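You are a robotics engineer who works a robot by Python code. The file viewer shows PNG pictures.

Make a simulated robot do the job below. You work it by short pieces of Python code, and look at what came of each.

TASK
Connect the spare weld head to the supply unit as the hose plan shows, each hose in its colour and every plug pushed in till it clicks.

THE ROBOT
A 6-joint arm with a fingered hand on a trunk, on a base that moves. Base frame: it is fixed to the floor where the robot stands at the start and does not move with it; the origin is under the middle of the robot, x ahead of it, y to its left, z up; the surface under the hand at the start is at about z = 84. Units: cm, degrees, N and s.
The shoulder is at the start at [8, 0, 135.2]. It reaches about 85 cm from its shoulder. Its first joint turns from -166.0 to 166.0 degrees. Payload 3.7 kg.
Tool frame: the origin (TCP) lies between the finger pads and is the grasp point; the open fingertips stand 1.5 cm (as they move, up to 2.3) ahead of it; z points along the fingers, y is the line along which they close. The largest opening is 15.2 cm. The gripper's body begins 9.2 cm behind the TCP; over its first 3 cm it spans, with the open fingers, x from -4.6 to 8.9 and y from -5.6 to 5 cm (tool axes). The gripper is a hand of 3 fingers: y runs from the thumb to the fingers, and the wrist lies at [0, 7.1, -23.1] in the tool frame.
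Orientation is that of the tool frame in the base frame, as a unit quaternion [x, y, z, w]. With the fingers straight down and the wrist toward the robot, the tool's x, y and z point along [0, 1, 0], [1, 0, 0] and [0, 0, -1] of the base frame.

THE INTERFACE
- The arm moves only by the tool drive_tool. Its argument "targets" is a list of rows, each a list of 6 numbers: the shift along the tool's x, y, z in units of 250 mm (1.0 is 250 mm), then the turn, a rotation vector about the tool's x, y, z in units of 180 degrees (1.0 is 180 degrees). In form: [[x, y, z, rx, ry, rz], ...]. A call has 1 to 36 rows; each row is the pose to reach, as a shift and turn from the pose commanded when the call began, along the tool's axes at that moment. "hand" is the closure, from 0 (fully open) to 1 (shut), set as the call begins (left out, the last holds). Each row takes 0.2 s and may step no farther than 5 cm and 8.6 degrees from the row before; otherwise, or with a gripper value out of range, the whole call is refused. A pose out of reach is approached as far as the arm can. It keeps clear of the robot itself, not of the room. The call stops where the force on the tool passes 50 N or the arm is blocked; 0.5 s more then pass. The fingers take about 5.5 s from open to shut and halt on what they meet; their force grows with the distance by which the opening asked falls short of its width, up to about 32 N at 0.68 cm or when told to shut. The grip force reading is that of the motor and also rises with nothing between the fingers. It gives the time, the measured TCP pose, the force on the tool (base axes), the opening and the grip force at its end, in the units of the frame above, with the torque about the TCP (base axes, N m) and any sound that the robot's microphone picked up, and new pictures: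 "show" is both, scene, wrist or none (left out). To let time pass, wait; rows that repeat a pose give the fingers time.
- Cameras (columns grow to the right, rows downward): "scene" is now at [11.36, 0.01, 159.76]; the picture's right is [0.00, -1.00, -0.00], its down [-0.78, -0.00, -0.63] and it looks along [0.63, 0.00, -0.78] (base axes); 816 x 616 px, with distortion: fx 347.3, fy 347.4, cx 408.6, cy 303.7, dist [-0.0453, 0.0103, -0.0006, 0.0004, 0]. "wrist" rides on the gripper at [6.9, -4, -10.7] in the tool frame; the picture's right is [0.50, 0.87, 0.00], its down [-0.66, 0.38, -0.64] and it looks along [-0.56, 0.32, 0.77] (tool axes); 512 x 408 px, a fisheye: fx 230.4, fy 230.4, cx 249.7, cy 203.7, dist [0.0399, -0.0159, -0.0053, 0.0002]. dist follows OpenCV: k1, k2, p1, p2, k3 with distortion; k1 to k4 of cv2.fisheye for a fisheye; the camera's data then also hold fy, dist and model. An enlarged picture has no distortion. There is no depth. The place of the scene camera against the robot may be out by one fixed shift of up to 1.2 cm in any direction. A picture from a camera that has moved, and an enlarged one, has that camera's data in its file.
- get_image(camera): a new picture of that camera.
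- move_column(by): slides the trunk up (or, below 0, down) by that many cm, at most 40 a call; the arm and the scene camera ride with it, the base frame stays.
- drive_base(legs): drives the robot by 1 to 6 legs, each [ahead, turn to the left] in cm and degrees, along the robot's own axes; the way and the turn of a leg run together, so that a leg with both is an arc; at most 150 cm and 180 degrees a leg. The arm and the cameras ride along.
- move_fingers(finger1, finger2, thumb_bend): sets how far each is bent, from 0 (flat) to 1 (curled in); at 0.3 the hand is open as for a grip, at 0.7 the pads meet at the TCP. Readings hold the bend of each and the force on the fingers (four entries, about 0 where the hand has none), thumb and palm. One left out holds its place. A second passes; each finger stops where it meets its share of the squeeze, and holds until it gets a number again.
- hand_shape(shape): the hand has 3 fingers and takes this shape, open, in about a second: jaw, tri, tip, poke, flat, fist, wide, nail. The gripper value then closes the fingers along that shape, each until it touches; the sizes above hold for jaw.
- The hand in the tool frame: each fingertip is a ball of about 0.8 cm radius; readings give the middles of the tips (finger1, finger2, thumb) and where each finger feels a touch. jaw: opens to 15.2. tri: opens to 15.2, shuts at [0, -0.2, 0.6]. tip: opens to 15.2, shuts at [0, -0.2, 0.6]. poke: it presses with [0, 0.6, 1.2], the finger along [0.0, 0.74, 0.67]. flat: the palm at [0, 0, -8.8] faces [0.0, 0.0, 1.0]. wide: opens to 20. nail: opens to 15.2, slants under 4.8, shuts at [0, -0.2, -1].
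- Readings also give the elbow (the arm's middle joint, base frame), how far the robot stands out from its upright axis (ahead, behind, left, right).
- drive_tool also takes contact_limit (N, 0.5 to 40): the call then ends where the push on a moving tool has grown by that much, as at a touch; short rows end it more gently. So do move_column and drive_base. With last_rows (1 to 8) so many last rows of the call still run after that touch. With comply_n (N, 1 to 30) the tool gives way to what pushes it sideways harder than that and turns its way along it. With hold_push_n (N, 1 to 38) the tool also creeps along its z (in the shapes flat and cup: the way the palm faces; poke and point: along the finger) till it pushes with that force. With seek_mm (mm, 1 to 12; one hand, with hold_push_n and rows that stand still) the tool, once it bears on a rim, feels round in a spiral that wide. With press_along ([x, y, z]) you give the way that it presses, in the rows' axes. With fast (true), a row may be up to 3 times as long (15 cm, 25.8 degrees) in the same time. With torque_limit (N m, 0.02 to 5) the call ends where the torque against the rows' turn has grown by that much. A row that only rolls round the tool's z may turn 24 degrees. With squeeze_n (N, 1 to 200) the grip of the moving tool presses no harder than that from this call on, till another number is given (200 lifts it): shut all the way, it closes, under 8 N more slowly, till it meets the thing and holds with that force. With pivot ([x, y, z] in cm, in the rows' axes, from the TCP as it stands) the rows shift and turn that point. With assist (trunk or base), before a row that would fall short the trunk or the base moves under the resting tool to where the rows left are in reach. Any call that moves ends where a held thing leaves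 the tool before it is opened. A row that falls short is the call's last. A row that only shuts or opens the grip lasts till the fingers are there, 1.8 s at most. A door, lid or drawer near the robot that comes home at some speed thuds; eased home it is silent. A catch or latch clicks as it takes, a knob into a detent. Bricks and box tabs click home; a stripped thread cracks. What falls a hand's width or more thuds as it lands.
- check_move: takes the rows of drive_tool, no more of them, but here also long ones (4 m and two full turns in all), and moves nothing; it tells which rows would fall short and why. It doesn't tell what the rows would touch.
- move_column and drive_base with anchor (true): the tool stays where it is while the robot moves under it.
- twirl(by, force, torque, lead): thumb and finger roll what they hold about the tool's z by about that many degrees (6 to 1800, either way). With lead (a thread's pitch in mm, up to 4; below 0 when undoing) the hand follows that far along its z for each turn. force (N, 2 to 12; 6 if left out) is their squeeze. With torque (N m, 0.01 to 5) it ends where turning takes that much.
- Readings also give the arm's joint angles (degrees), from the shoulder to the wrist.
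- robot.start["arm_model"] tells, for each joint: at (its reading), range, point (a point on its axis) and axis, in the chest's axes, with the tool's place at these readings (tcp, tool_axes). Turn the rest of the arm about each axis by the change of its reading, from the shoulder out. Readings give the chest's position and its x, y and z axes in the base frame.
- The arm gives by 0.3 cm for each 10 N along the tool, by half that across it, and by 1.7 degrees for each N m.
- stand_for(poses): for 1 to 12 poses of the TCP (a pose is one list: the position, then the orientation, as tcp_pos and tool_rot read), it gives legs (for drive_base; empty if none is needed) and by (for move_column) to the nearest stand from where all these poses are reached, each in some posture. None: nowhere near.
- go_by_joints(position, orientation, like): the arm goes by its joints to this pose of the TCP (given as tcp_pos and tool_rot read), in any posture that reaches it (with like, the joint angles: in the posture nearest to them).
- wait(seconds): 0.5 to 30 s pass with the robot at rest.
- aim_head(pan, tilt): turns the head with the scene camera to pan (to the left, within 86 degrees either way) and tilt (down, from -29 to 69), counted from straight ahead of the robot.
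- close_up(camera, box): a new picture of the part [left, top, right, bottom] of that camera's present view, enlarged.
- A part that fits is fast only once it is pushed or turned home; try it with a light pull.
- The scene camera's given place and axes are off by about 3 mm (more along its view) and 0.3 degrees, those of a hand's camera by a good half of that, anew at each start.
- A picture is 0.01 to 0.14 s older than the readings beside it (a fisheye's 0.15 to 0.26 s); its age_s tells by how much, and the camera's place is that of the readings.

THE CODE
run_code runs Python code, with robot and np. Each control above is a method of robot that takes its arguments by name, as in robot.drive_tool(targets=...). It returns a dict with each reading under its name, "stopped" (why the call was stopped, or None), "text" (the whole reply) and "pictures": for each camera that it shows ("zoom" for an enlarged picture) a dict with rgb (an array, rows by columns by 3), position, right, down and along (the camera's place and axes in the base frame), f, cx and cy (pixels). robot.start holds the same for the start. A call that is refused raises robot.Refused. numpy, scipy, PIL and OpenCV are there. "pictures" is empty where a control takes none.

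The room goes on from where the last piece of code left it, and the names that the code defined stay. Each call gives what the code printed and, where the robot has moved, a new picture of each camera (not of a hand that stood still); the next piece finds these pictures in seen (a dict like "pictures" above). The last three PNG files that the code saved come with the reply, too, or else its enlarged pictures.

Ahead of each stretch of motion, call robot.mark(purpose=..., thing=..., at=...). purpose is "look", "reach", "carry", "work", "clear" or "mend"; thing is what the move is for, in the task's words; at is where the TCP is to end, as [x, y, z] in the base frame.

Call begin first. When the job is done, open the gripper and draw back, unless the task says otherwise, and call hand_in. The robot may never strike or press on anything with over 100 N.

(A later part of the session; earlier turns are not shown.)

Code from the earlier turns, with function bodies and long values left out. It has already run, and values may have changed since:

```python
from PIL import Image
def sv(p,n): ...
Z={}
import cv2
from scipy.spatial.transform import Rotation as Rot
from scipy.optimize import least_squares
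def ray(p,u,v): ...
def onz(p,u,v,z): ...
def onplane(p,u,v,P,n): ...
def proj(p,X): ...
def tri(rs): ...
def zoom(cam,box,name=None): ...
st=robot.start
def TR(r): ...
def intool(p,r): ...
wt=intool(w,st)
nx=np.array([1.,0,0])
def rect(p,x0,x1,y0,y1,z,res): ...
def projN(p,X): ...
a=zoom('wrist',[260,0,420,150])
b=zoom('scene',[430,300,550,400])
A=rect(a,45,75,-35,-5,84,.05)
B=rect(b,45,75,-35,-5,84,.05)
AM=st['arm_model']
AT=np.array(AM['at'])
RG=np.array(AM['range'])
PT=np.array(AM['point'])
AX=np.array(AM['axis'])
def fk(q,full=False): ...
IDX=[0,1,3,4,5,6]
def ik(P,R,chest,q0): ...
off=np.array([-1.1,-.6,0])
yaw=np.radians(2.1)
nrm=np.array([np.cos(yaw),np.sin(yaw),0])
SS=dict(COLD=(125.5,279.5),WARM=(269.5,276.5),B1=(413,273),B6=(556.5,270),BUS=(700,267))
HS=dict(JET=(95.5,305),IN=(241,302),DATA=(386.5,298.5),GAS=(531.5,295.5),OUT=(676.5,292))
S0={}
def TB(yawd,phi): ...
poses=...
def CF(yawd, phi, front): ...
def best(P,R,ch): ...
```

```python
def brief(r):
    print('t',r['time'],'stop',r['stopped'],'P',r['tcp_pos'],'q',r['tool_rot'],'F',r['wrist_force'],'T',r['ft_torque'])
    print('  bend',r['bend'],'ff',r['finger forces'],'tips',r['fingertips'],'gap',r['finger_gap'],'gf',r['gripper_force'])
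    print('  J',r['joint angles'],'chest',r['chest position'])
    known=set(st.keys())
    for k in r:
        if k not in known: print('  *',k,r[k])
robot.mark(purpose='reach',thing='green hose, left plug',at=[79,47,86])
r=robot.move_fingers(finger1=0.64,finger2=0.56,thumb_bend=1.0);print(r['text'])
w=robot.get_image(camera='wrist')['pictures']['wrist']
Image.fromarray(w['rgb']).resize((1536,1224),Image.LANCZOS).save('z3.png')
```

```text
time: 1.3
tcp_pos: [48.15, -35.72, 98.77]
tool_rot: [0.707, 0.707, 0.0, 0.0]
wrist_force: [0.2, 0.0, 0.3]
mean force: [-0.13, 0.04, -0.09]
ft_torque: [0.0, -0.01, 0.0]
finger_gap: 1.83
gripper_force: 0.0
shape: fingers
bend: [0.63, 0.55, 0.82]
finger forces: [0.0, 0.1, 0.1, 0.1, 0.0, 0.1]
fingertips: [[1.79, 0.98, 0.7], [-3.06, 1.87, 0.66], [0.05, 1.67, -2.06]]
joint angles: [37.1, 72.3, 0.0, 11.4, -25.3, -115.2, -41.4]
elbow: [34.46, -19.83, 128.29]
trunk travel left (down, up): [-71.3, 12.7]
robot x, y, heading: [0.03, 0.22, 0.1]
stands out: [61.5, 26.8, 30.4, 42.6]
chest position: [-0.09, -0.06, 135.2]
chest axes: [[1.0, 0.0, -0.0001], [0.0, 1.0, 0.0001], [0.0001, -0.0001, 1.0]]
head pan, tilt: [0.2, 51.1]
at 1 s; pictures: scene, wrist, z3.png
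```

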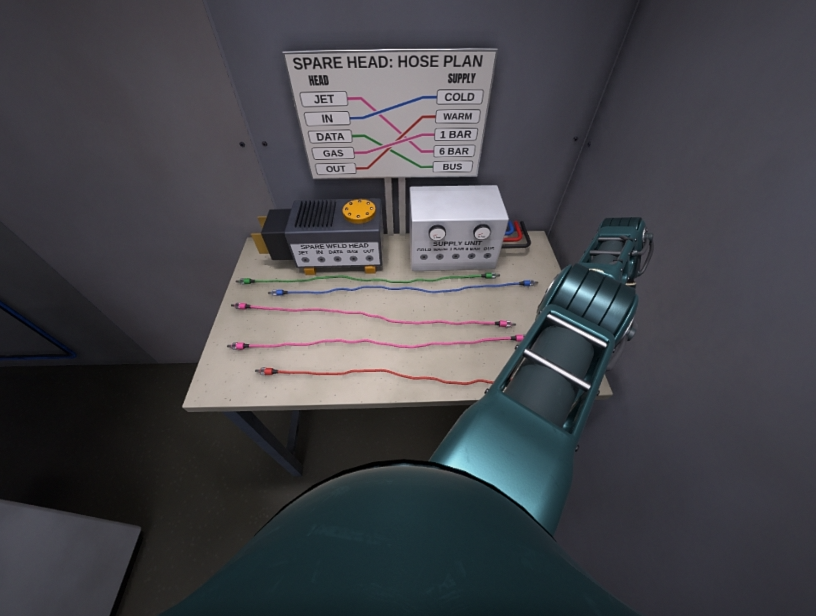

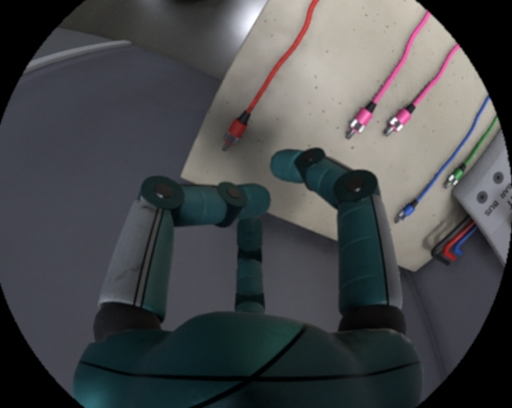

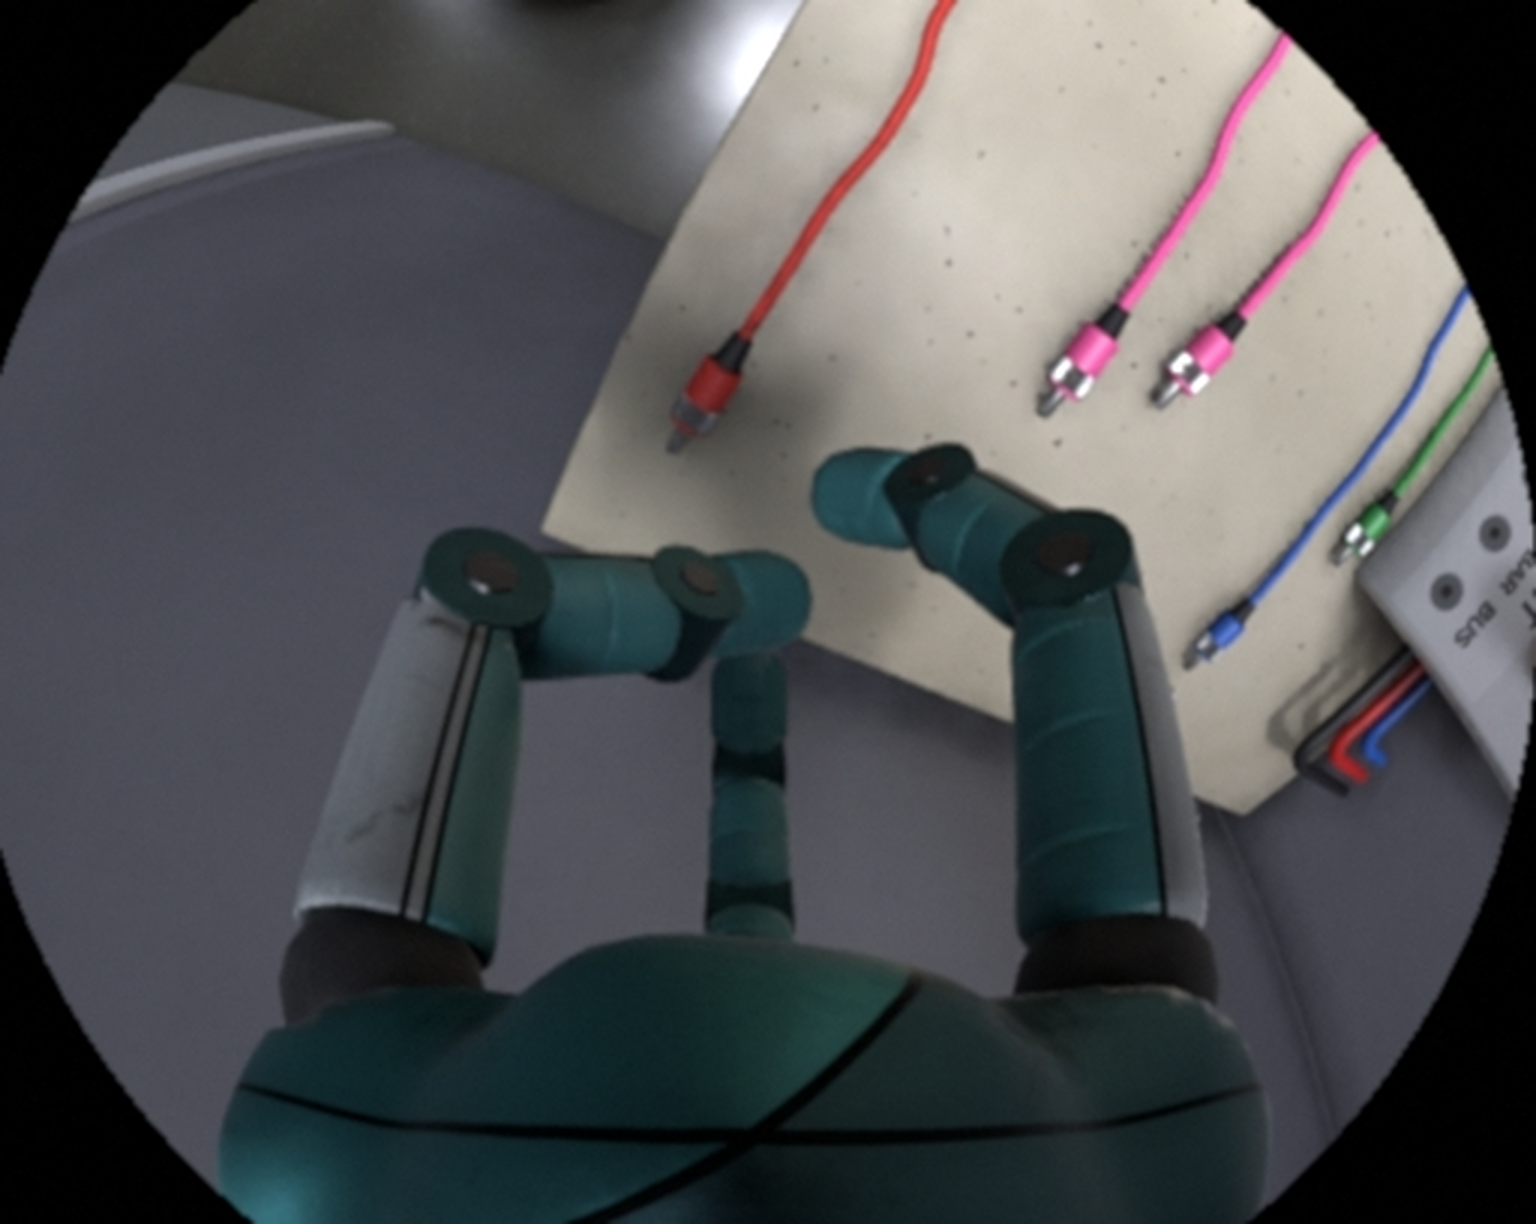

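```python
n1=np.array([.5,-.866,0])
for n,uv,o in [('pip1',(1066,556),1.0),('dip1',(928,474),0.85)]:
    X=onplane(wt,uv[0]/3-.33,uv[1]/3-.33,n1*o,n1)-n1*o;print(n,np.hypot(X[0],X[1]),X[2])
for n,uv,o in [('pipT',(487,577),1.0),('dipT',(698,581),0.85)]:
    print(n,onplane(wt,uv[0]/3-.33,uv[1]/3-.33,[o,0,0],nx))
a=zoom('wrist',[335,85,421,150],'z1');Z['w0p']=a
b=zoom('scene',[474,298,542,349],'z2');Z['s0p']=b
c=zoom('scene',[560,200,680,290],'z3')
```

```text
pip1 5.125918169497667 -4.262368904213461
dip1 3.9407015405300028 -1.0199327569516043
pipT [ 1.    -4.196 -4.089]
dipT [ 0.85  -1.269 -2.121]
at 1 s; pictures: z1.png, z2.png, z3.png
```

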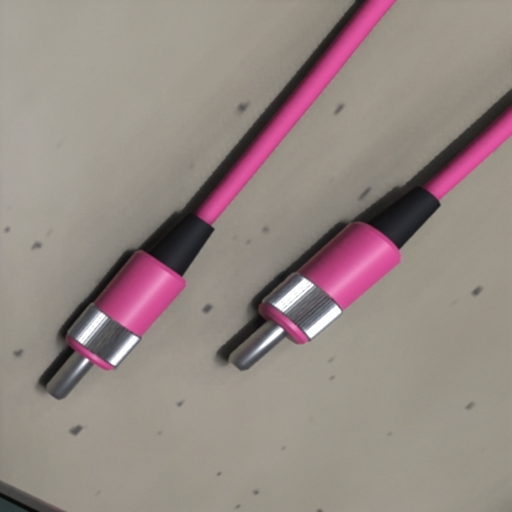

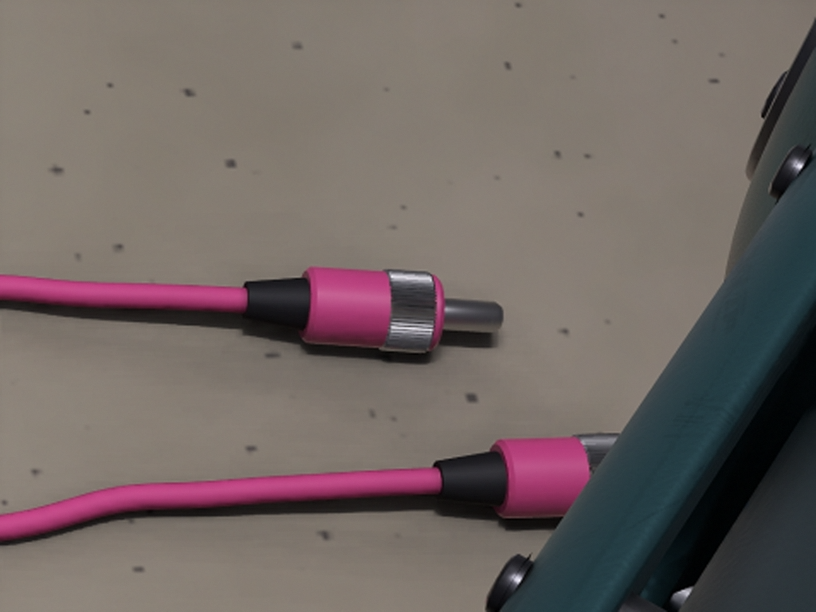

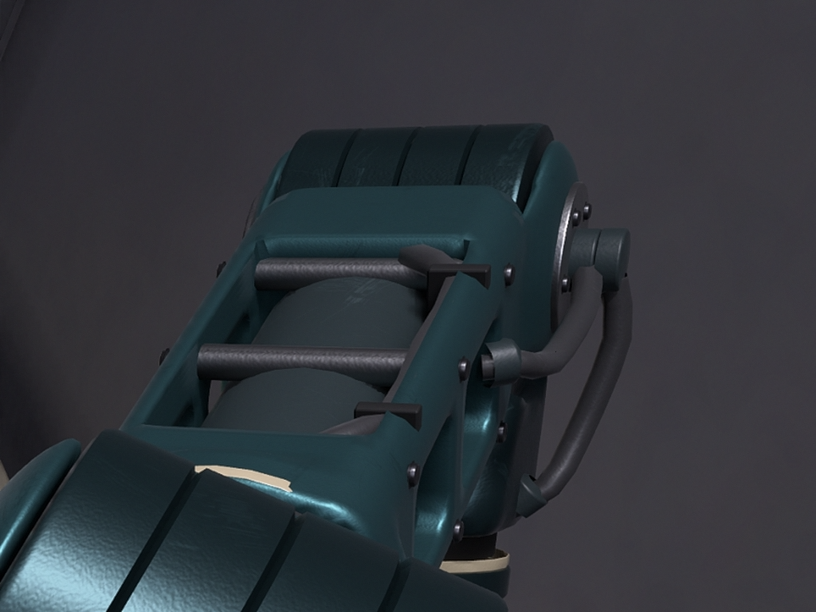

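```python
def Rz(d): return Rot.from_euler('z',d,degrees=True).as_matrix()
def ikb(P,R,base,z,q0):
    Rb=Rz(base[2]);c=np.array([base[0],base[1],z])
    return ik(Rb.T@(np.array(P)-c),Rb.T@R,np.zeros(3),q0)
poses2=dict(poses);poses2['mid']=([73,8,92],2);poses2['rmid']=([62,22,91],45);poses2['rmid2']=([62,-22,91],-45);poses2['DATA']=(S0['DATA']-[6,0,0],2)
for base in ([25,4.4,20],[25,0,0],[23,5,24],[22,2,10]):
  print(base)
  for k,(P,y) in poses2.items():
    R=TB(y,29);zs=[z for z in range(112,149,2) if ikb(np.array(P)-R@[0,1,.65],R,base,z,[0,60,0,60,0,-60,-y*.9])[1]<.05];print('  ',k,(zs[0],zs[-1]) if zs else None,end=';')
  print()
```

```text
[25, 4.4, 20]
   gL (118, 128);   bL (130, 144);   pL (130, 144);   p2L (138, 148);   rL (140, 148);   gR (122, 134);   bR (116, 126);   pR (134, 148);   rR (138, 148);   JET (138, 148);   OUT (142, 148);   BUS (130, 142);   mid (146, 148);   rmid (146, 148);   rmid2 (146, 148);   DATA (142, 148);
[25, 0, 0]
   gL None;   bL (126, 140);   pL (126, 136);   p2L (136, 148);   rL (140, 148);   gR (126, 140);   bR (124, 136);   pR (136, 148);   rR (140, 148);   JET (136, 148);   OUT (142, 148);   BUS (136, 148);   mid (146, 148);   rmid (146, 148);   rmid2 (146, 148);   DATA (142, 148);
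[23, 5, 24]
   gL (114, 124);   bL (128, 142);   pL (130, 142);   p2L (136, 148);   rL (140, 148);   gR (118, 128);   bR (112, 114);   pR (134, 148);   rR (136, 148);   JET (138, 148);   OUT (140, 148);   BUS (128, 136);   mid (146, 148);   rmid (146, 148);   rmid2 (144, 148);   DATA (142, 148);
[22, 2, 10]
   gL None;   bL (126, 138);   pL (126, 136);   p2L (136, 148);   rL (140, 148);   gR (120, 132);   bR (116, 126);   pR (134, 148);   rR (138, 148);   JET (134, 146);   OUT (140, 148);   BUS (130, 140);   mid (146, 148);   rmid (146, 148);   rmid2 (146, 148);   DATA (140, 148);
at 1 s; pictures: none, as the robot has not moved
```

```python
a=zoom('wrist',[415,130,512,230],'z1');print({k:v for k,v in a.items() if k!='rgb'})
for X in ([0,0,30],[27,0,0],[27,0,30],[15,0,30],[0,-27,0],[0,-27,30],[15,0,60],[17,0,84]): print(X,proj(a,X))
b=zoom('scene',[200,380,460,500],'z2')
print(onz(st['pictures']['scene'],298,472,0),onz(st['pictures']['scene'],296,412,0))
```

```text
{'position': array([ 44.3 , -28.79, 109.42]), 'right': array([0.866, 0.501, 0.   ]), 'down': array([ 0.383, -0.662,  0.644]), 'along': array([ 0.323, -0.558, -0.765]), 'f': 119.4, 'cx': 255.8, 'cy': 255.8, 'age_s': 0.177}
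[0, 0, 30] [161.751 -86.945]
[27, 0, 0] [254.728  70.647]
[27, 0, 30] [254.099  21.035]
[15, 0, 30] [218.697 -20.36 ]
[0, -27, 0] [190.408 100.984]
[0, -27, 30] [157.392  73.619]
[15, 0, 60] [ 149.366 -348.375]
[17, 0, 84] [ 458.377 1264.913]
[47.09  47.705  0.   ] [73.757 53.861  0.   ]
at 1 s; pictures: z1.png, z2.png
```

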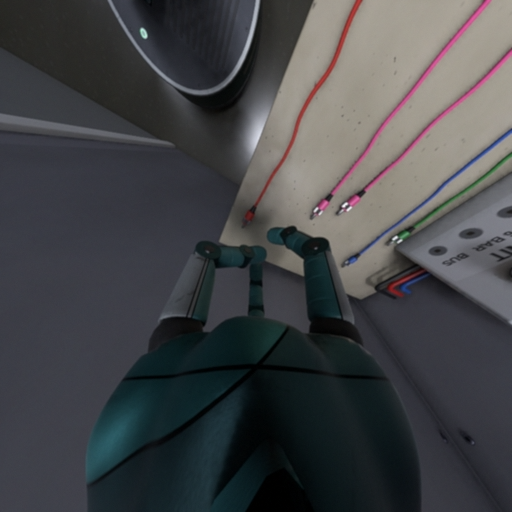

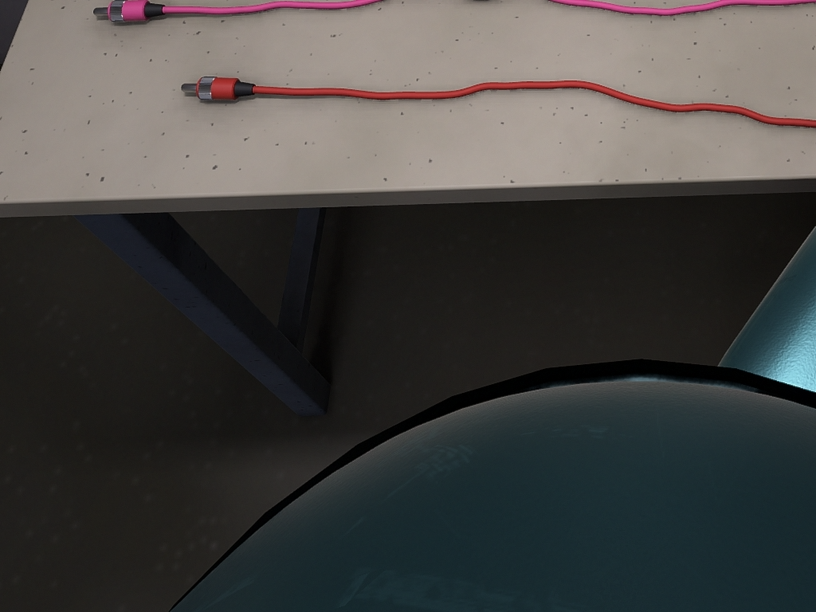

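```python
from scipy.spatial.transform import Slerp
from scipy.ndimage import gaussian_filter1d
class G: pass
g=G(); g.P,g.R=TR(st); g.r=r; g.log=[]
def path(wps,vs=3.5,va=7.0,smooth=0.7):
    Ps=np.array([g.P]+[np.array(w[0],float) for w in wps]);Rs=Rot.from_matrix([g.R]+[w[1] for w in wps])
    d=[max(np.linalg.norm(Ps[i+1]-Ps[i])/(wps[i][2] if len(wps[i])>2 else vs),np.degrees((Rs[i].inv()*Rs[i+1]).magnitude())/va,1e-3) for i in range(len(wps))]
    T=np.r_[0,np.cumsum(d)];L=T[-1]
    n=int(np.ceil(L))+(2 if L>2 else 0)
    wv=np.ones(n)
    if L>2: wv[0]=wv[-1]=.35;wv[1]=wv[-2]=.7
    s=np.cumsum(wv)/wv.sum()*L;s[-1]=L
    tt=np.linspace(0,L,400);D=np.stack([np.interp(tt,T,Ps[:,k]) for k in range(3)],1)
    if len(wps)>1 and smooth>0:
        E=np.vstack([2*D[0]-D[:0:-1],D,2*D[-1]-D[-2::-1]]);D=gaussian_filter1d(E,min(smooth/L*400,90),axis=0)[399:799]
    sl=Slerp(T,Rs)
    return [(np.array([np.interp(x,tt,D[:,k]) for k in range(3)]),sl(min(x,L)).as_matrix()) for x in s]
def rows(ps): return [[float(v) for v in np.r_[g.R.T@(P-g.P)/25,Rot.from_matrix(g.R.T@R).as_rotvec()/np.pi]] for P,R in ps]
def sync(r,force=False):
    g.r=r;g.log.append(r['text']);P,R=TR(r)
    e=np.linalg.norm(P-g.P);ea=np.degrees(Rot.from_matrix(R@g.R.T).magnitude())
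    print('  meas-cmd',P-g.P,round(ea,2))
    if force or r['stopped'] or e>1.2 or ea>3: g.P,g.R=P,R;print('  (resynced)')
def run(ps,**kw):
    for i in range(0,len(ps),36):
        ch=ps[i:i+36];r=robot.drive_tool(targets=rows(ch),**kw);g.P,g.R=ch[-1]
        if r['stopped']: break
    brief(r);sync(r);return r
def chk(ps):
    k=max(1,int(np.ceil(len(ps)/35)));c=robot.check_move(targets=rows(ps[::-1][::k][::-1]));print(len(ps),'rows;',c['text'][:400]);return c
def tcp(pin,R,c=(0,1,.65)): return np.array(pin,float)-R@np.array(c)
R1=TB(72,29);P1=tcp([57.7,24.3,97],R1)
q0=np.array(r['joint angles']);q0[5]=-114
q1,e=ikb(P1,R1,[0,0,0],135.2,[0,60,0,60,0,-60,-60]);print(q1,e)
wps=[]
for s in np.linspace(0,1,7)[1:-1]:
    p,R=fk(q0+(q1-q0)*s);wps.append((p+[0,0,135.2],R));print(wps[-1][0])
ps=path(wps+[(P1,R1)],vs=4.5,va=8);c=chk(ps);print({k:v for k,v in c.items() if k!='text'})
```

```text
[ -20.408   44.844    0.      65.503   -8.791 -115.3    -56.831] 2.1614132011323504
[ 55.702 -27.99   97.495]
[ 60.977 -18.524  96.615]
[64.042 -8.072 96.013]
[64.71   2.818 95.686]
[62.933 13.567 95.629]
17 rows; would fall short: row 5, 6, 7, 8, 9, 10, 11, 12, 13, 14, 15, 16, 17 (row 5: joint 3 at its end (1 is at the shoulder); short by 1.1 cm and 1.0 degrees; the last pose is in reach with the trunk moved by 5.0 cm; with assist the robot looks for a place from which the rows are in reach)
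fingertips at the last pose, as now bent (base frame): [[56.0, 24.9, 96.9], [60.9, 24.1, 97.3], [57.5, 23.7, 99.8]]
{'stopped': None, 'would fall short': 'row 5, 6, 7, 8, 9, 10, 11, 12, 13, 14, 15, 16, 17 (row 5: joint 3 at its end (1 is at the shoulder); short by 1.1 cm and 1.0 degrees; the last pose is in reach with the trunk moved by 5.0 cm; with assist the robot looks for a place from which the rows are in reach)', 'fingertips at the last pose, as now bent (base frame)': [[56.0, 24.9, 96.9], [60.9, 24.1, 97.3], [57.5, 23.7, 99.8]], 'pictures': {}}
at 1 s; pictures: scene, wrist
```

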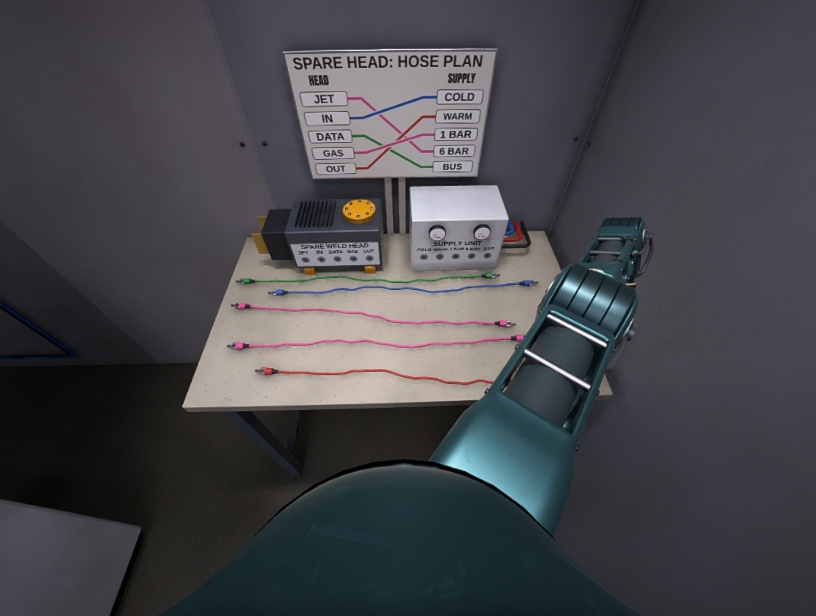

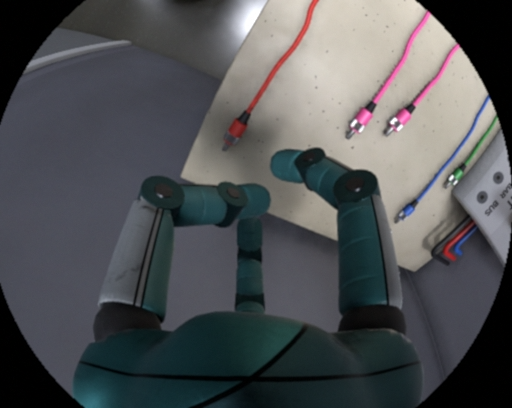

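```python
R1=TB(72,29);P1=tcp([60.5,24.7,94.5],R1)
q1,e=ikb(P1,R1,[0,0,0],135.2,[0,60,0,60,0,-60,-60]);print(q1,e)
q0[5]=-111
wps=[]
for s in np.linspace(0,1,7)[1:-1]:
    p,R=fk(q0+(q1-q0)*s);wps.append((p+[0,0,135.2],R));print(wps[-1][0])
ps=path(wps+[(P1,R1)],vs=4.5,va=8);c=chk(ps)
def okc(c): 
    v=c.get('would fall short'); return (not v) or not str(v).startswith('row')
if okc(c):
    robot.mark(purpose='reach',thing='green hose, left plug',at=[79,47,85])
    r=run(ps)
```

```text
[ -20.377   48.144    0.      56.319   -9.218 -111.092  -54.451] 2.7138865324045374e-14
[ 56.469 -28.54   97.255]
[ 61.642 -18.969  96.296]
[64.703 -8.471 95.548]
[65.485  2.464 95.014]
[63.938 13.317 94.693]
17 rows; would fall short: row 6, 7, 8, 9, 10, 11, 12, 13, 14, 15, 16, 17 (row 6: joint 3 at its end (1 is at the shoulder); short by 2.1 cm and 3.0 degrees; another posture of the arm reaches the last pose; with assist the robot looks for a place from which the rows are in reach)
fingertips at the last pose, as now bent (base frame): [[58.8, 25.3, 94.4], [63.7, 24.5, 94.8], [60.3, 24.1, 97.3]]
at 1 s; pictures: scene, wrist
```

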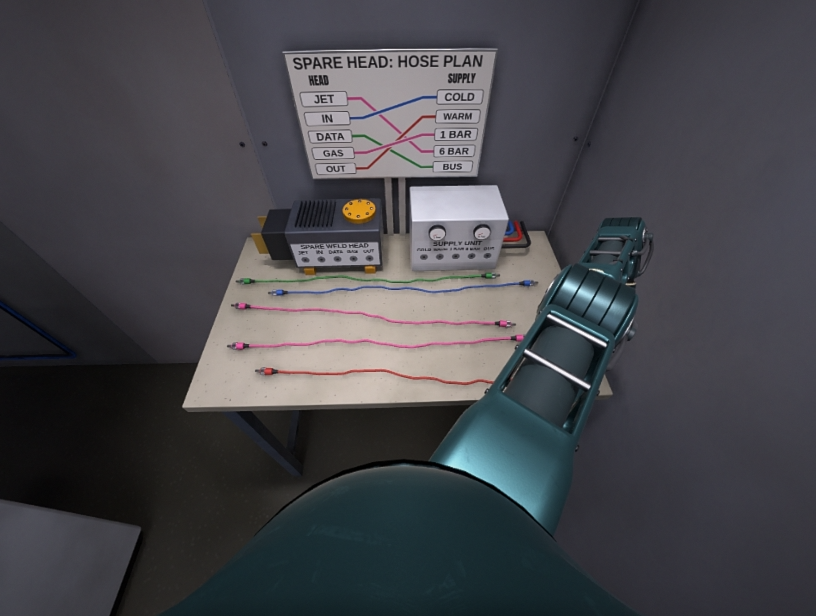

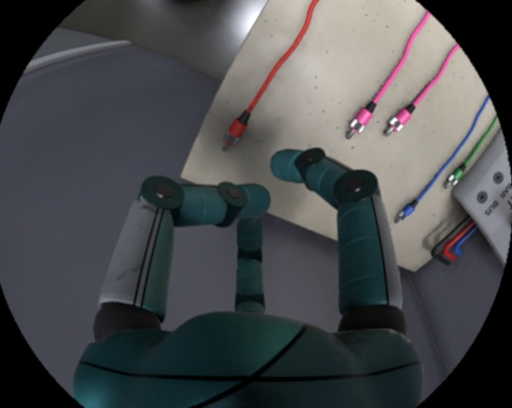

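```python
robot.mark(purpose='reach',thing='green hose, left plug',at=[79,47,85])
r=robot.go_by_joints(position=P1.tolist(),orientation=Rot.from_matrix(R1).as_quat().tolist(),like=q1.tolist())
g.P,g.R=P1,R1;brief(r);sync(r)
```

```text
t 3.7 stop None P [60.11, 23.5, 94.65] q [0.153, 0.956, 0.248, 0.039] F [-1.0, -0.7, 0.5] T [0.02, 0.02, 0.01]
  bend [0.64, 0.56, 1.0] ff [0.0, 0.0, 0.1, 0.0, 0.0, 0.0] tips [[1.64, 1.01, 0.64], [-3.03, 1.79, 0.6], [-0.02, 3.03, -4.01]] gap 3.82 gf 0.1
  J [-20.4, 48.1, 0.0, 56.2, -9.1, -111.0, -54.3] chest [-0.09, -0.06, 135.17]
  meas-cmd [-0.022 -0.068  0.066] 0.2
at 4 s; pictures: scene, wrist
```

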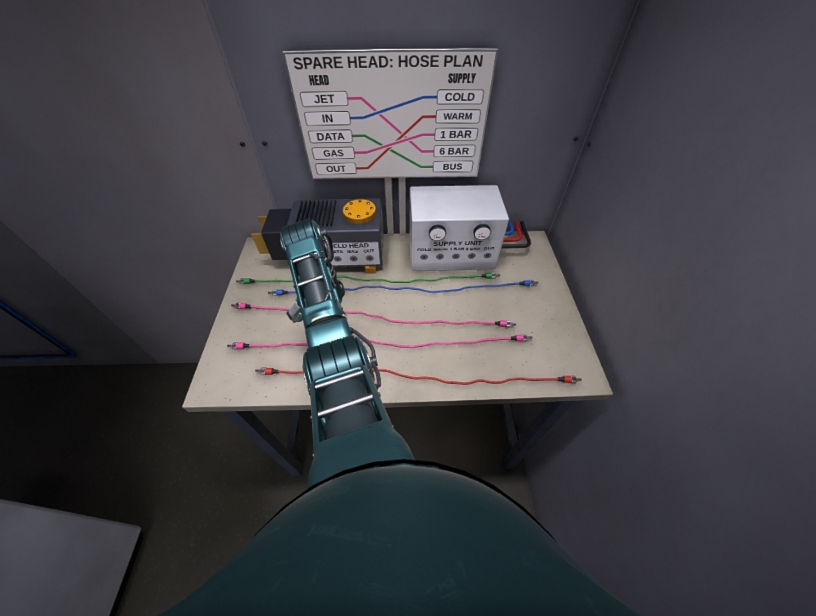

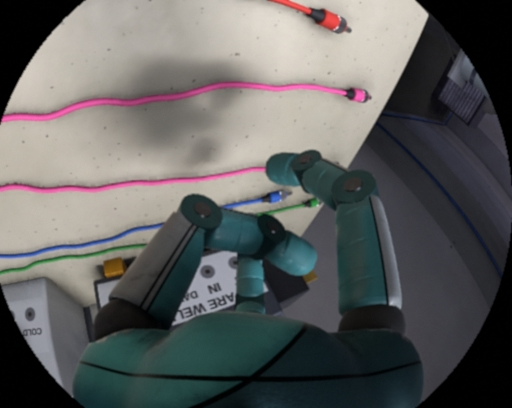

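```python
W1=seen['wrist'];r1=r;wt1=intool(W1,r);print(wt1['position'],wt1['right'],wt1['down'],wt1['along'])
for n,uv,o in [('pipT',(201,211),1.0),('dipT',(272,232),0.85)]: print(n,onplane(wt,*uv,[o,0,0],nx))
zoom('wrist',[60,20,220,180],'w1a');zoom('wrist',[220,10,380,170],'w1b');zoom('wrist',[170,235,256,321],'w1c');zoom('wrist',[0,100,110,260],'w1d')
zoom('scene',[425,255,600,400],'pr2');zoom('scene',[380,300,500,400],'s0b')
def specks(p,x0,x1,y0,y1,z,res=.04,th=14):
    I=rect(p,x0,x1,y0,y1,z,res).astype('f4');gr=I.mean(2)
    bg=cv2.medianBlur(gr.astype('u1'),31).astype('f4');D=cv2.GaussianBlur(bg-gr,(0,0),1.5)/np.maximum(bg,1)*140
    sat=I.max(2)-I.min(2);bad=cv2.dilate(((sat>45)|(bg<70)).astype('u1'),np.ones((15,15)))
    n,lab,stt,cen=cv2.connectedComponentsWithStats((D>th).astype('u1'));out=[]
    for i in range(1,n):
        if not(4<=stt[i,4]<=200) or max(stt[i,2:4])>20: continue
        m=lab==i
        if bad[m].any(): continue
        rr,cc=np.nonzero(m);ww=D[m]-th*.7
        out.append([x1-(rr@ww/ww.sum())*res,y1-(cc@ww/ww.sum())*res,z])
    return np.array(out)
def match(A,B,R=2.5,tol=.25):
    d=(B[None,:,:2]-A[:,None,:2]).reshape(-1,2);ok=np.linalg.norm(d,axis=1)<R;dd=d[ok]
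    cnt=(np.linalg.norm(dd[None]-dd[:,None],axis=2)<tol).sum(1);t=dd[cnt.argmax()]
    M=np.c_[np.eye(2),t]
    for it in range(4):
        Ap=np.c_[A[:,:2],np.ones(len(A))]@M.T;D=np.linalg.norm(Ap[:,None]-B[None,:,:2],axis=2);j=D.argmin(1);i=np.nonzero(D.min(1)<(tol if it<2 else .12))[0];j=j[i]
        if len(i)>=5: M=np.linalg.lstsq(np.c_[A[i,:2],np.ones(len(i))],B[j,:2],rcond=None)[0].T
    return i,j,M
V={}
for n,reg in dict(w0a=(45,75,-35,-5),w0p=(50,72,-36,-15),s0a=(45,75,-35,-5),s0b=(45,75,-20,8),w1a=(45,68,0,24),w1b=(45,68,15,50),w1d=(55,78,-15,15),pl=(46,80,10,50)).items():
    V[n]=specks(Z[n],*reg,84);print(n,len(V[n]))
MM=[]
for a,b in (('w0a','s0a'),('w0p','s0a'),('w1a','pl'),('w1b','pl'),('w1d','s0b')):
    i,j,M=match(V[a],V[b]);print(a,b,len(i),M[:,:2].ravel(),(V[b][j]-V[a][i]).mean(0));MM.append((a,b,projN(Z[a],V[a][i]),projN(Z[b],V[b][j])))
```

```text
[  6.833  -3.904 -10.581] [ 0.5    0.866 -0.001] [-0.663  0.383 -0.643] [-0.556  0.322  0.766]
pipT [ 1.    -2.557 -4.223]
dipT [ 0.85   0.827 -3.603]
w0a 41
w0p 13
s0a 53
s0b 65
w1a 21
w1b 34
w1d 15
pl 104
w0a s0a 30 [ 1.02   0.002 -0.001  1.02 ] [1.114 0.614 0.   ]
w0p s0a 9 [ 1.019  0.004 -0.001  1.016] [1.108 0.443 0.   ]
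w1a pl 18 [ 1.016 -0.003  0.003  1.016] [0.623 0.352 0.   ]
w1b pl 33 [ 1.013 -0.003  0.002  1.01 ] [0.533 0.613 0.   ]
w1d s0b 6 [ 1.016 -0.003  0.003  1.018] [0.822 0.106 0.   ]
at 4 s; pictures: w1d.png, pr2.png, s0b.png
```

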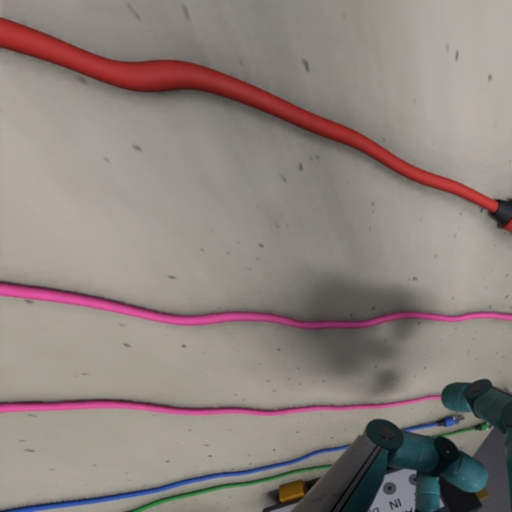

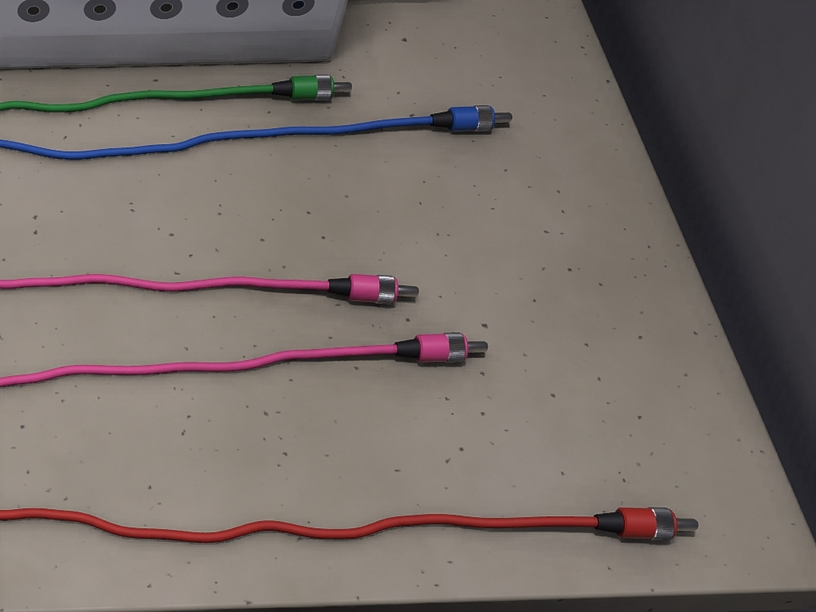

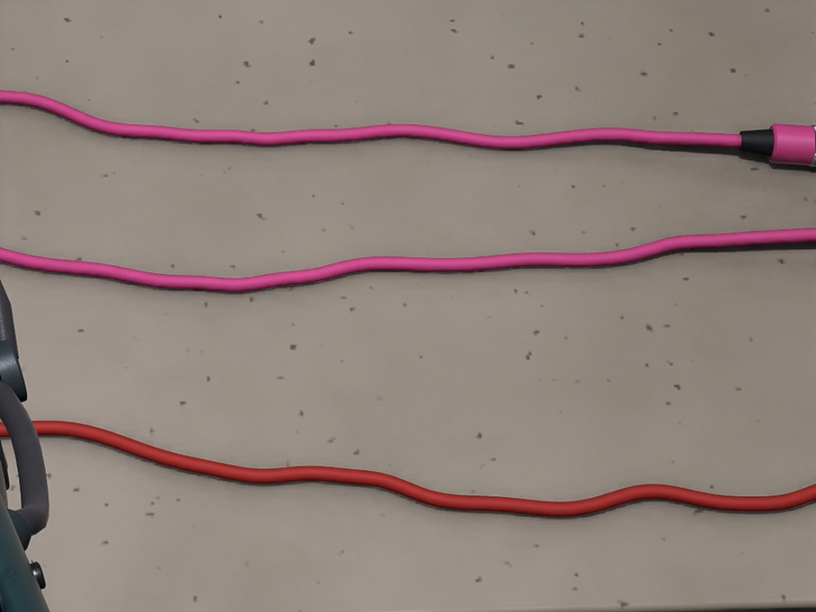

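```python
robot.mark(purpose='reach',thing='green hose, left plug',at=[79,47,85])
r=robot.drive_base(legs=[[26,18]]);print(r['text']);sync(r,True)
```

```text
time: 6.2
tcp_pos: [75.25, 44.98, 94.59]
tool_rot: [0.001, 0.968, 0.25, 0.001]
wrist_force: [-0.2, 0.7, -0.8]
ft_torque: [-0.01, -0.02, -0.01]
finger_gap: 3.82
gripper_force: 0.0
shape: fingers
bend: [0.64, 0.56, 1.0]
finger forces: [0.1, 0.0, 0.0, 0.0, 0.0, 0.0]
fingertips: [[1.64, 1.01, 0.64], [-3.03, 1.79, 0.6], [-0.02, 3.03, -4.01]]
joint angles: [-20.4, 48.1, 0.0, 56.4, -9.2, -111.1, -54.3]
elbow: [54.83, 23.57, 115.04]
trunk travel left (down, up): [-71.3, 12.7]
robot x, y, heading: [25.33, 3.73, 18.0]
stands out: [66.8, 26.8, 30.4, 30.4]
chest position: [25.27, 3.97, 135.24]
chest axes: [[0.951, 0.3092, 0.0006], [-0.3092, 0.951, 0.0], [-0.0006, -0.0002, 1.0]]
head pan, tilt: [0.2, 51.1]
  meas-cmd [15.118 21.412  0.006] 17.86
  (resynced)
at 6 s; pictures: scene, wrist
```

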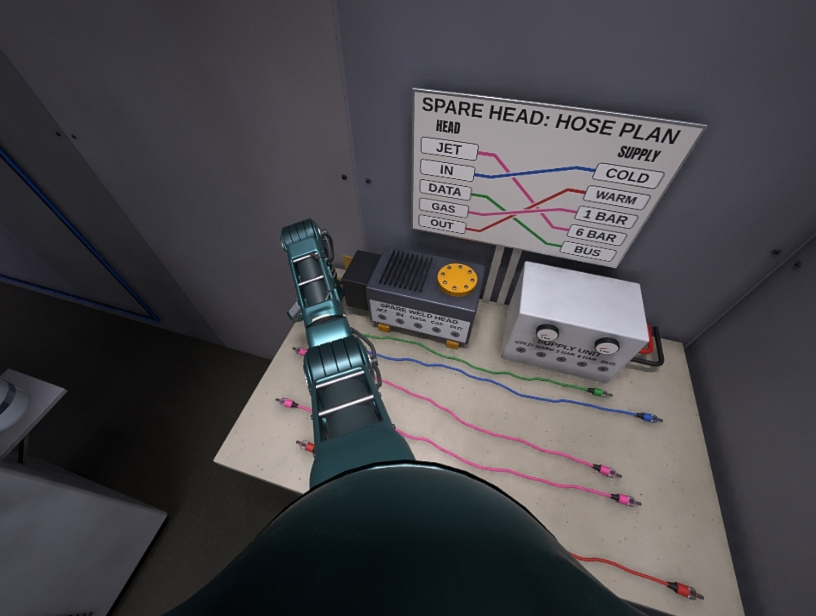

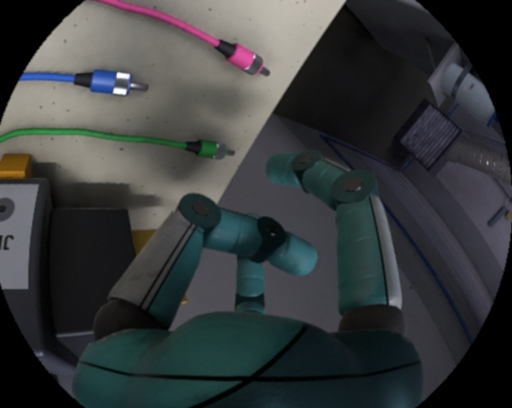

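```python
W2=seen['wrist'];r2=r;SC2=seen['scene']
zoom('wrist',[120,10,290,180],'w2a');zoom('scene',[400,340,560,460],'s2a');zoom('scene',[540,390,700,510],'s2b');zoom('wrist',[70,45,156,120],'w2b');zoom('wrist',[200,20,286,100],'w2p')
zoom('scene',[368,295,468,355],'hs2');zoom('scene',[500,325,620,390],'ss2');zoom('wrist',[170,110,250,190],'w2g')
for n,reg in dict(w2a=(60,85,30,53),s2a=(52,84,-15,20),s2b=(56,84,-40,-8),pr2=(46,84,-44,-3)).items():
    V[n]=specks(Z[n],*reg,84);print(n,len(V[n]))
for a,b in (('w2a','pl'),('s2a','s0b'),('s2b','pr2'),('s2b','w0a'),('s2a','pl'),('w2a','w1b'),('s2a','w1a')):
    try: i,j,M=match(V[a],V[b])
    except Exception as ex: print(a,b,ex);continue
    print(a,b,len(i),M[:,:2].ravel(),(V[b][j]-V[a][i]).mean(0))
    if len(i)>=5: MM.append((a,b,projN(Z[a],V[a][i]),projN(Z[b],V[b][j])))
def corr(p,x=None):
    x=CAL if x is None else x
    isw=p['position'][2]<125
    t,rv=(x[1:4],x[4:7]) if isw else (x[7:10],x[10:13])
    C=np.c_[p['right'],p['down'],p['along']];C2=C@Rot.from_rotvec(np.radians(rv)).as_matrix()
    q=dict(p);q['position']=p['position']+C@t;q['right'],q['down'],q['along']=C2.T;return q
def onzN(p,uv,z):
    d=((uv[:,0:1]-p['cx'])/p['f'])*p['right']+((uv[:,1:2]-p['cy'])/p['f'])*p['down']+p['along']
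    return p['position']+d*((z-p['position'][2])/d[:,2:3])
def resid(x):
    o=[(onzN(corr(Z[a],x),ua,x[0])-onzN(corr(Z[b],x),ub,x[0]))[:,:2].ravel()/.03 for a,b,ua,ub in MM]
    return np.concatenate(o+[x[1:4]/.18,x[4:7]/.18,x[7:10]/.8,x[10:13]/.3])
s=least_squares(resid,np.r_[84,np.zeros(12)],loss='soft_l1');CAL=s.x;print(CAL,np.sqrt(np.diag(np.linalg.inv(s.jac.T@s.jac))))
for a,b,ua,ub in MM:
    d=(onzN(corr(Z[a]),ua,CAL[0])-onzN(corr(Z[b]),ub,CAL[0]))[:,:2];print(a,b,len(d),d.mean(0),d.std(0))
```

```text
w2a 14
s2a 62
s2b 55
pr2 122
w2a pl 6 [ 1.009 -0.002  0.002  1.008] [0.839 0.534 0.   ]
s2a s0b 21 [ 1. -0. -0.  1.] [0.329 0.014 0.   ]
s2b pr2 52 [ 1.001 -0.     0.001  1.001] [0.347 0.011 0.   ]
s2b w0a 21 [ 0.983 -0.003  0.002  0.982] [-0.833 -0.536  0.   ]
s2a pl 17 [1.    0.    0.001 0.999] [0.319 0.061 0.   ]
w2a w1b 1 [1. 0. 0. 1.] [-1.7    1.481  0.   ]
s2a w1a 11 [ 0.984  0.004 -0.003  0.983] [-0.38  -0.245  0.   ]
[83.995 -0.069 -0.06  -0.411  0.177 -0.233  0.088  0.235  0.81   0.251 -0.085  0.168  0.238] [0.125 0.025 0.137 0.051 0.034 0.03  0.018 0.067 0.133 0.117 0.018 0.023 0.016]
w0a s0a 30 [-0.004 -0.007] [0.014 0.006]
w0p s0a 9 [ 0.052 -0.021] [0.019 0.01 ]
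w1a pl 18 [ 0.004 -0.024] [0.006 0.006]
w1b pl 33 [0.002 0.003] [0.006 0.021]
w1d s0b 6 [-0.007  0.022] [0.01 0.01]
w2a pl 6 [-0.106  0.073] [0.046 0.015]
s2a s0b 21 [0.006 0.015] [0.005 0.003]
s2b pr2 52 [-0.004  0.003] [0.011 0.007]
s2b w0a 21 [ 0.012 -0.021] [0.022 0.012]
s2a pl 17 [ 0.01  -0.026] [0.006 0.006]
s2a w1a 11 [0.    0.002] [0.007 0.005]
at 6 s; pictures: hs2.png, ss2.png, w2g.png
```

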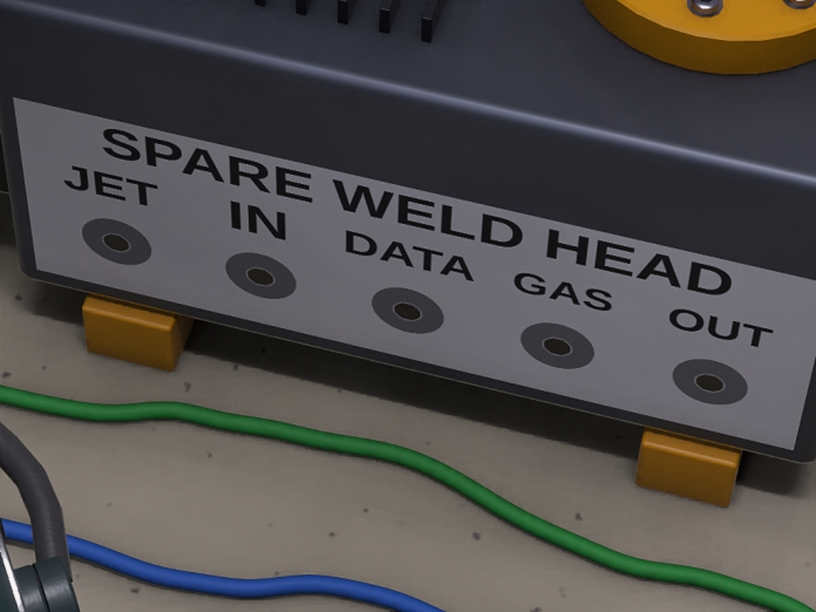

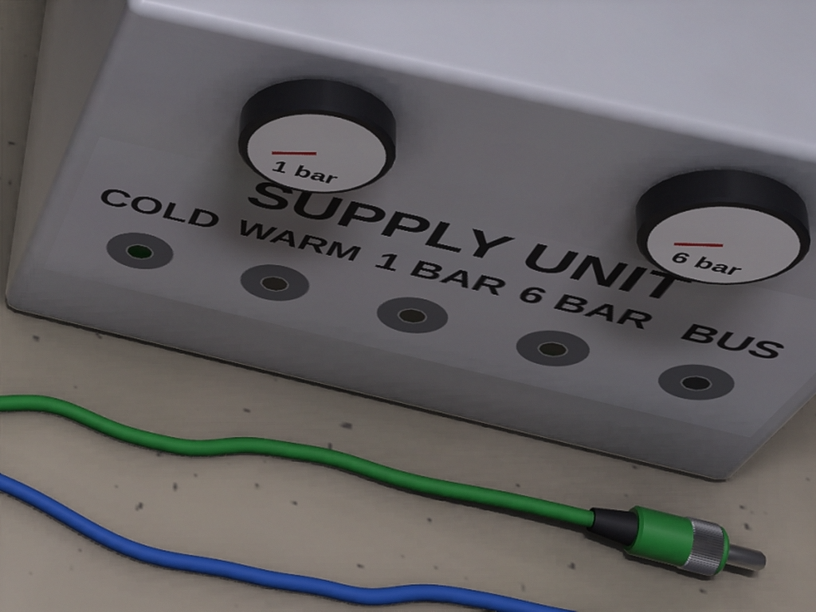

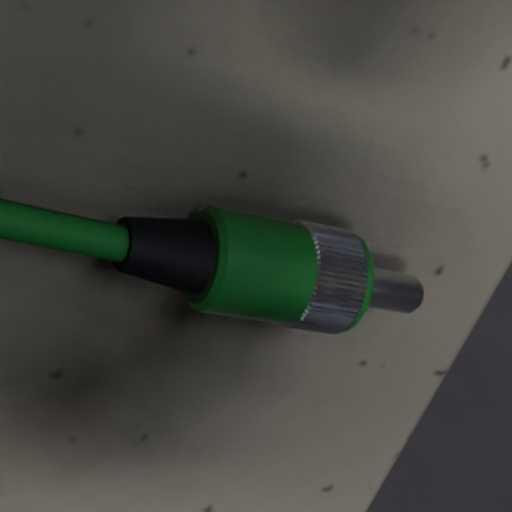

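```python
from scipy.ndimage import map_coordinates
def ringpts(p,uv,rmin,rmax,n=72):
    # outer edge of the grey socket ring (dark -> light going outward)
    gr=cv2.GaussianBlur(p['rgb'].astype('f4').mean(2),(0,0),1.0);out=[]
    for a in np.linspace(0,2*np.pi,n,endpoint=False):
        t=np.arange(rmin,rmax,.25);v=map_coordinates(gr,[uv[1]+t*np.sin(a),uv[0]+t*np.cos(a)],order=1);d=np.gradient(v)
        k=np.nonzero(d>.6*d.max())[0][0]
        while k+1<len(d) and d[k+1]>=d[k]:k+=1
        out.append([uv[0]+t[k]*np.cos(a),uv[1]+t[k]*np.sin(a)])
    return np.array(out,'f4')
def ringc(p,uv,rmin=15,rmax=45): return np.array(cv2.fitEllipse(ringpts(p,uv,rmin,rmax))[0])
HS2=dict(JET=(116,242),IN=(260,276),DATA=(408,311),GAS=(557,346),OUT=(710,382));SS2=dict(COLD=(140,251),WARM=(274,283),B1=(412,316),B6=(553,349),BUS=(696,383))
OBS={k:[] for k in S0}
for k in HS: OBS[k]+=[('hs',ringc(Z['hs'],HS[k],18,44)),('hs2',ringc(Z['hs2'],HS2[k],17,44))]
for k in SS: OBS[k]+=[('ss',ringc(Z['ss'],SS[k],18,44)),('ss2',ringc(Z['ss2'],SS2[k],15.5,44))]
for k in OBS: print(k,OBS[k])
def key(p): return tuple(np.round(p['position'],2))
def jit(p,v):
    C=Rot.from_rotvec(np.radians(v[3:])).as_matrix()@np.c_[p['right'],p['down'],p['along']]
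    q=dict(p);q['position']=p['position']+v[:3];q['right'],q['down'],q['along']=C.T;return q
def BA():
    global CAL,JIT,SK
    ks=sorted({key(Z[n]) for m in MM for n in m[:2]}|{key(Z[n]) for k in OBS for n,_ in OBS[k]})
    def cam(n,x): i=ks.index(key(Z[n]));return jit(corr(Z[n],x),x[13+6*i:19+6*i])
    def f(x):
        C={n:cam(n,x) for n in {n for m in MM for n in m[:2]}|{n for k in OBS for n,_ in OBS[k]}}
        o=[(onzN(C[a],ua,x[0])-onzN(C[b],ub,x[0]))[:,:2].ravel()/.015 for a,b,ua,ub in MM]
        for k in OBS:
            rs=[ray(C[n],*uv) for n,uv in OBS[k]];X,_=tri(rs);o+=[np.cross(X-a,d)/.015 for a,d in rs]
        return np.concatenate(o+[x[1:4]/.18,x[4:7]/.18,x[7:10]/.8,x[10:13]/.3,x[13:]/.045])
    s=least_squares(f,np.r_[CAL,np.zeros(6*len(ks))],loss='soft_l1',f_scale=2.5);CAL=s.x[:13];JIT={k:s.x[13+6*i:19+6*i] for i,k in enumerate(ks)}
    print(CAL,'\n',np.sqrt(np.diag(np.linalg.inv(s.jac.T@s.jac)))[:13],np.std(s.fun))
    SK={}
    for k in OBS:
        X,e=tri([ray(cam(n,s.x),*uv) for n,uv in OBS[k]]);SK[k]=X;print(k,X,np.round(e,3))
BA();print(JIT)
def cc(p): return jit(corr(p),JIT.get(key(p),np.zeros(6)))
sv(Z['w1c'],'z1.png');sv(Z['w2b'],'z2.png');sv(Z['w2p'],'z3.png')
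```

```text
COLD [('ss', array([124.96 , 279.036])), ('ss2', array([139.86 , 247.525]))]
WARM [('ss', array([268.968, 275.78 ])), ('ss2', array([274.371, 282.187]))]
B1 [('ss', array([412.714, 272.637])), ('ss2', array([411.913, 314.817]))]
B6 [('ss', array([556.377, 269.324])), ('ss2', array([553.443, 346.357]))]
BUS [('ss', array([699.622, 266.063])), ('ss2', array([695.857, 381.792]))]
JET [('hs', array([ 95.357, 304.388])), ('hs2', array([116.153, 241.086]))]
IN [('hs', array([240.907, 301.107])), ('hs2', array([260.295, 275.214]))]
DATA [('hs', array([386.237, 297.759])), ('hs2', array([407.279, 309.994]))]
GAS [('hs', array([531.376, 294.522])), ('hs2', array([557.016, 345.358]))]
OUT [('hs', array([676.12 , 291.126])), ('hs2', array([709.699, 381.436]))]
[84.212  0.093 -0.113 -0.49   0.209  0.022 -0.041  0.191  0.632  0.328 -0.169  0.01  -0.01 ] 
 [0.174 0.07  0.172 0.105 0.045 0.066 0.055 0.097 0.164 0.152 0.043 0.065 0.061] 0.5436382102723023
COLD [83.82  -4.352 89.872] [0.019 0.019]
WARM [83.673 -8.88  90.164] [0.004 0.004]
B1 [ 83.826 -13.438  90.173] [0.004 0.004]
B6 [ 84.136 -18.055  90.057] [0.026 0.026]
BUS [ 84.153 -22.561  90.186] [0.004 0.004]
JET [82.356 29.45  90.042] [0.002 0.002]
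IN [82.509 24.876 90.056] [0. 0.]
DATA [82.657 20.3   90.079] [0.003 0.003]
GAS [82.823 15.729 90.08 ] [0.003 0.003]
OUT [82.969 11.158 90.108] [0.005 0.005]
{(np.float64(11.36), np.float64(0.0), np.float64(159.74)): array([-0.003, -0.016,  0.03 ,  0.003, -0.011, -0.002]), (np.float64(11.36), np.float64(0.01), np.float64(159.76)): array([-0.005, -0.013, -0.006, -0.029, -0.031, -0.008]), (np.float64(36.13), np.float64(7.5), np.float64(159.74)): array([-0.002,  0.031, -0.025,  0.01 ,  0.056,  0.01 ]), (np.float64(44.3), np.float64(-28.79), np.float64(109.42)): array([ 0.018,  0.012,  0.022,  0.052, -0.047, -0.04 ]), (np.float64(50.96), np.float64(17.5), np.float64(102.01)): array([-0.009, -0.003,  0.05 , -0.068, -0.049,  0.03 ]), (np.float64(68.35), np.float64(36.4), np.float64(102.05)): array([ 0.001, -0.01 , -0.079, -0.008,  0.009, -0.012])}
at 6 s; pictures: z1.png, z2.png, z3.png
```

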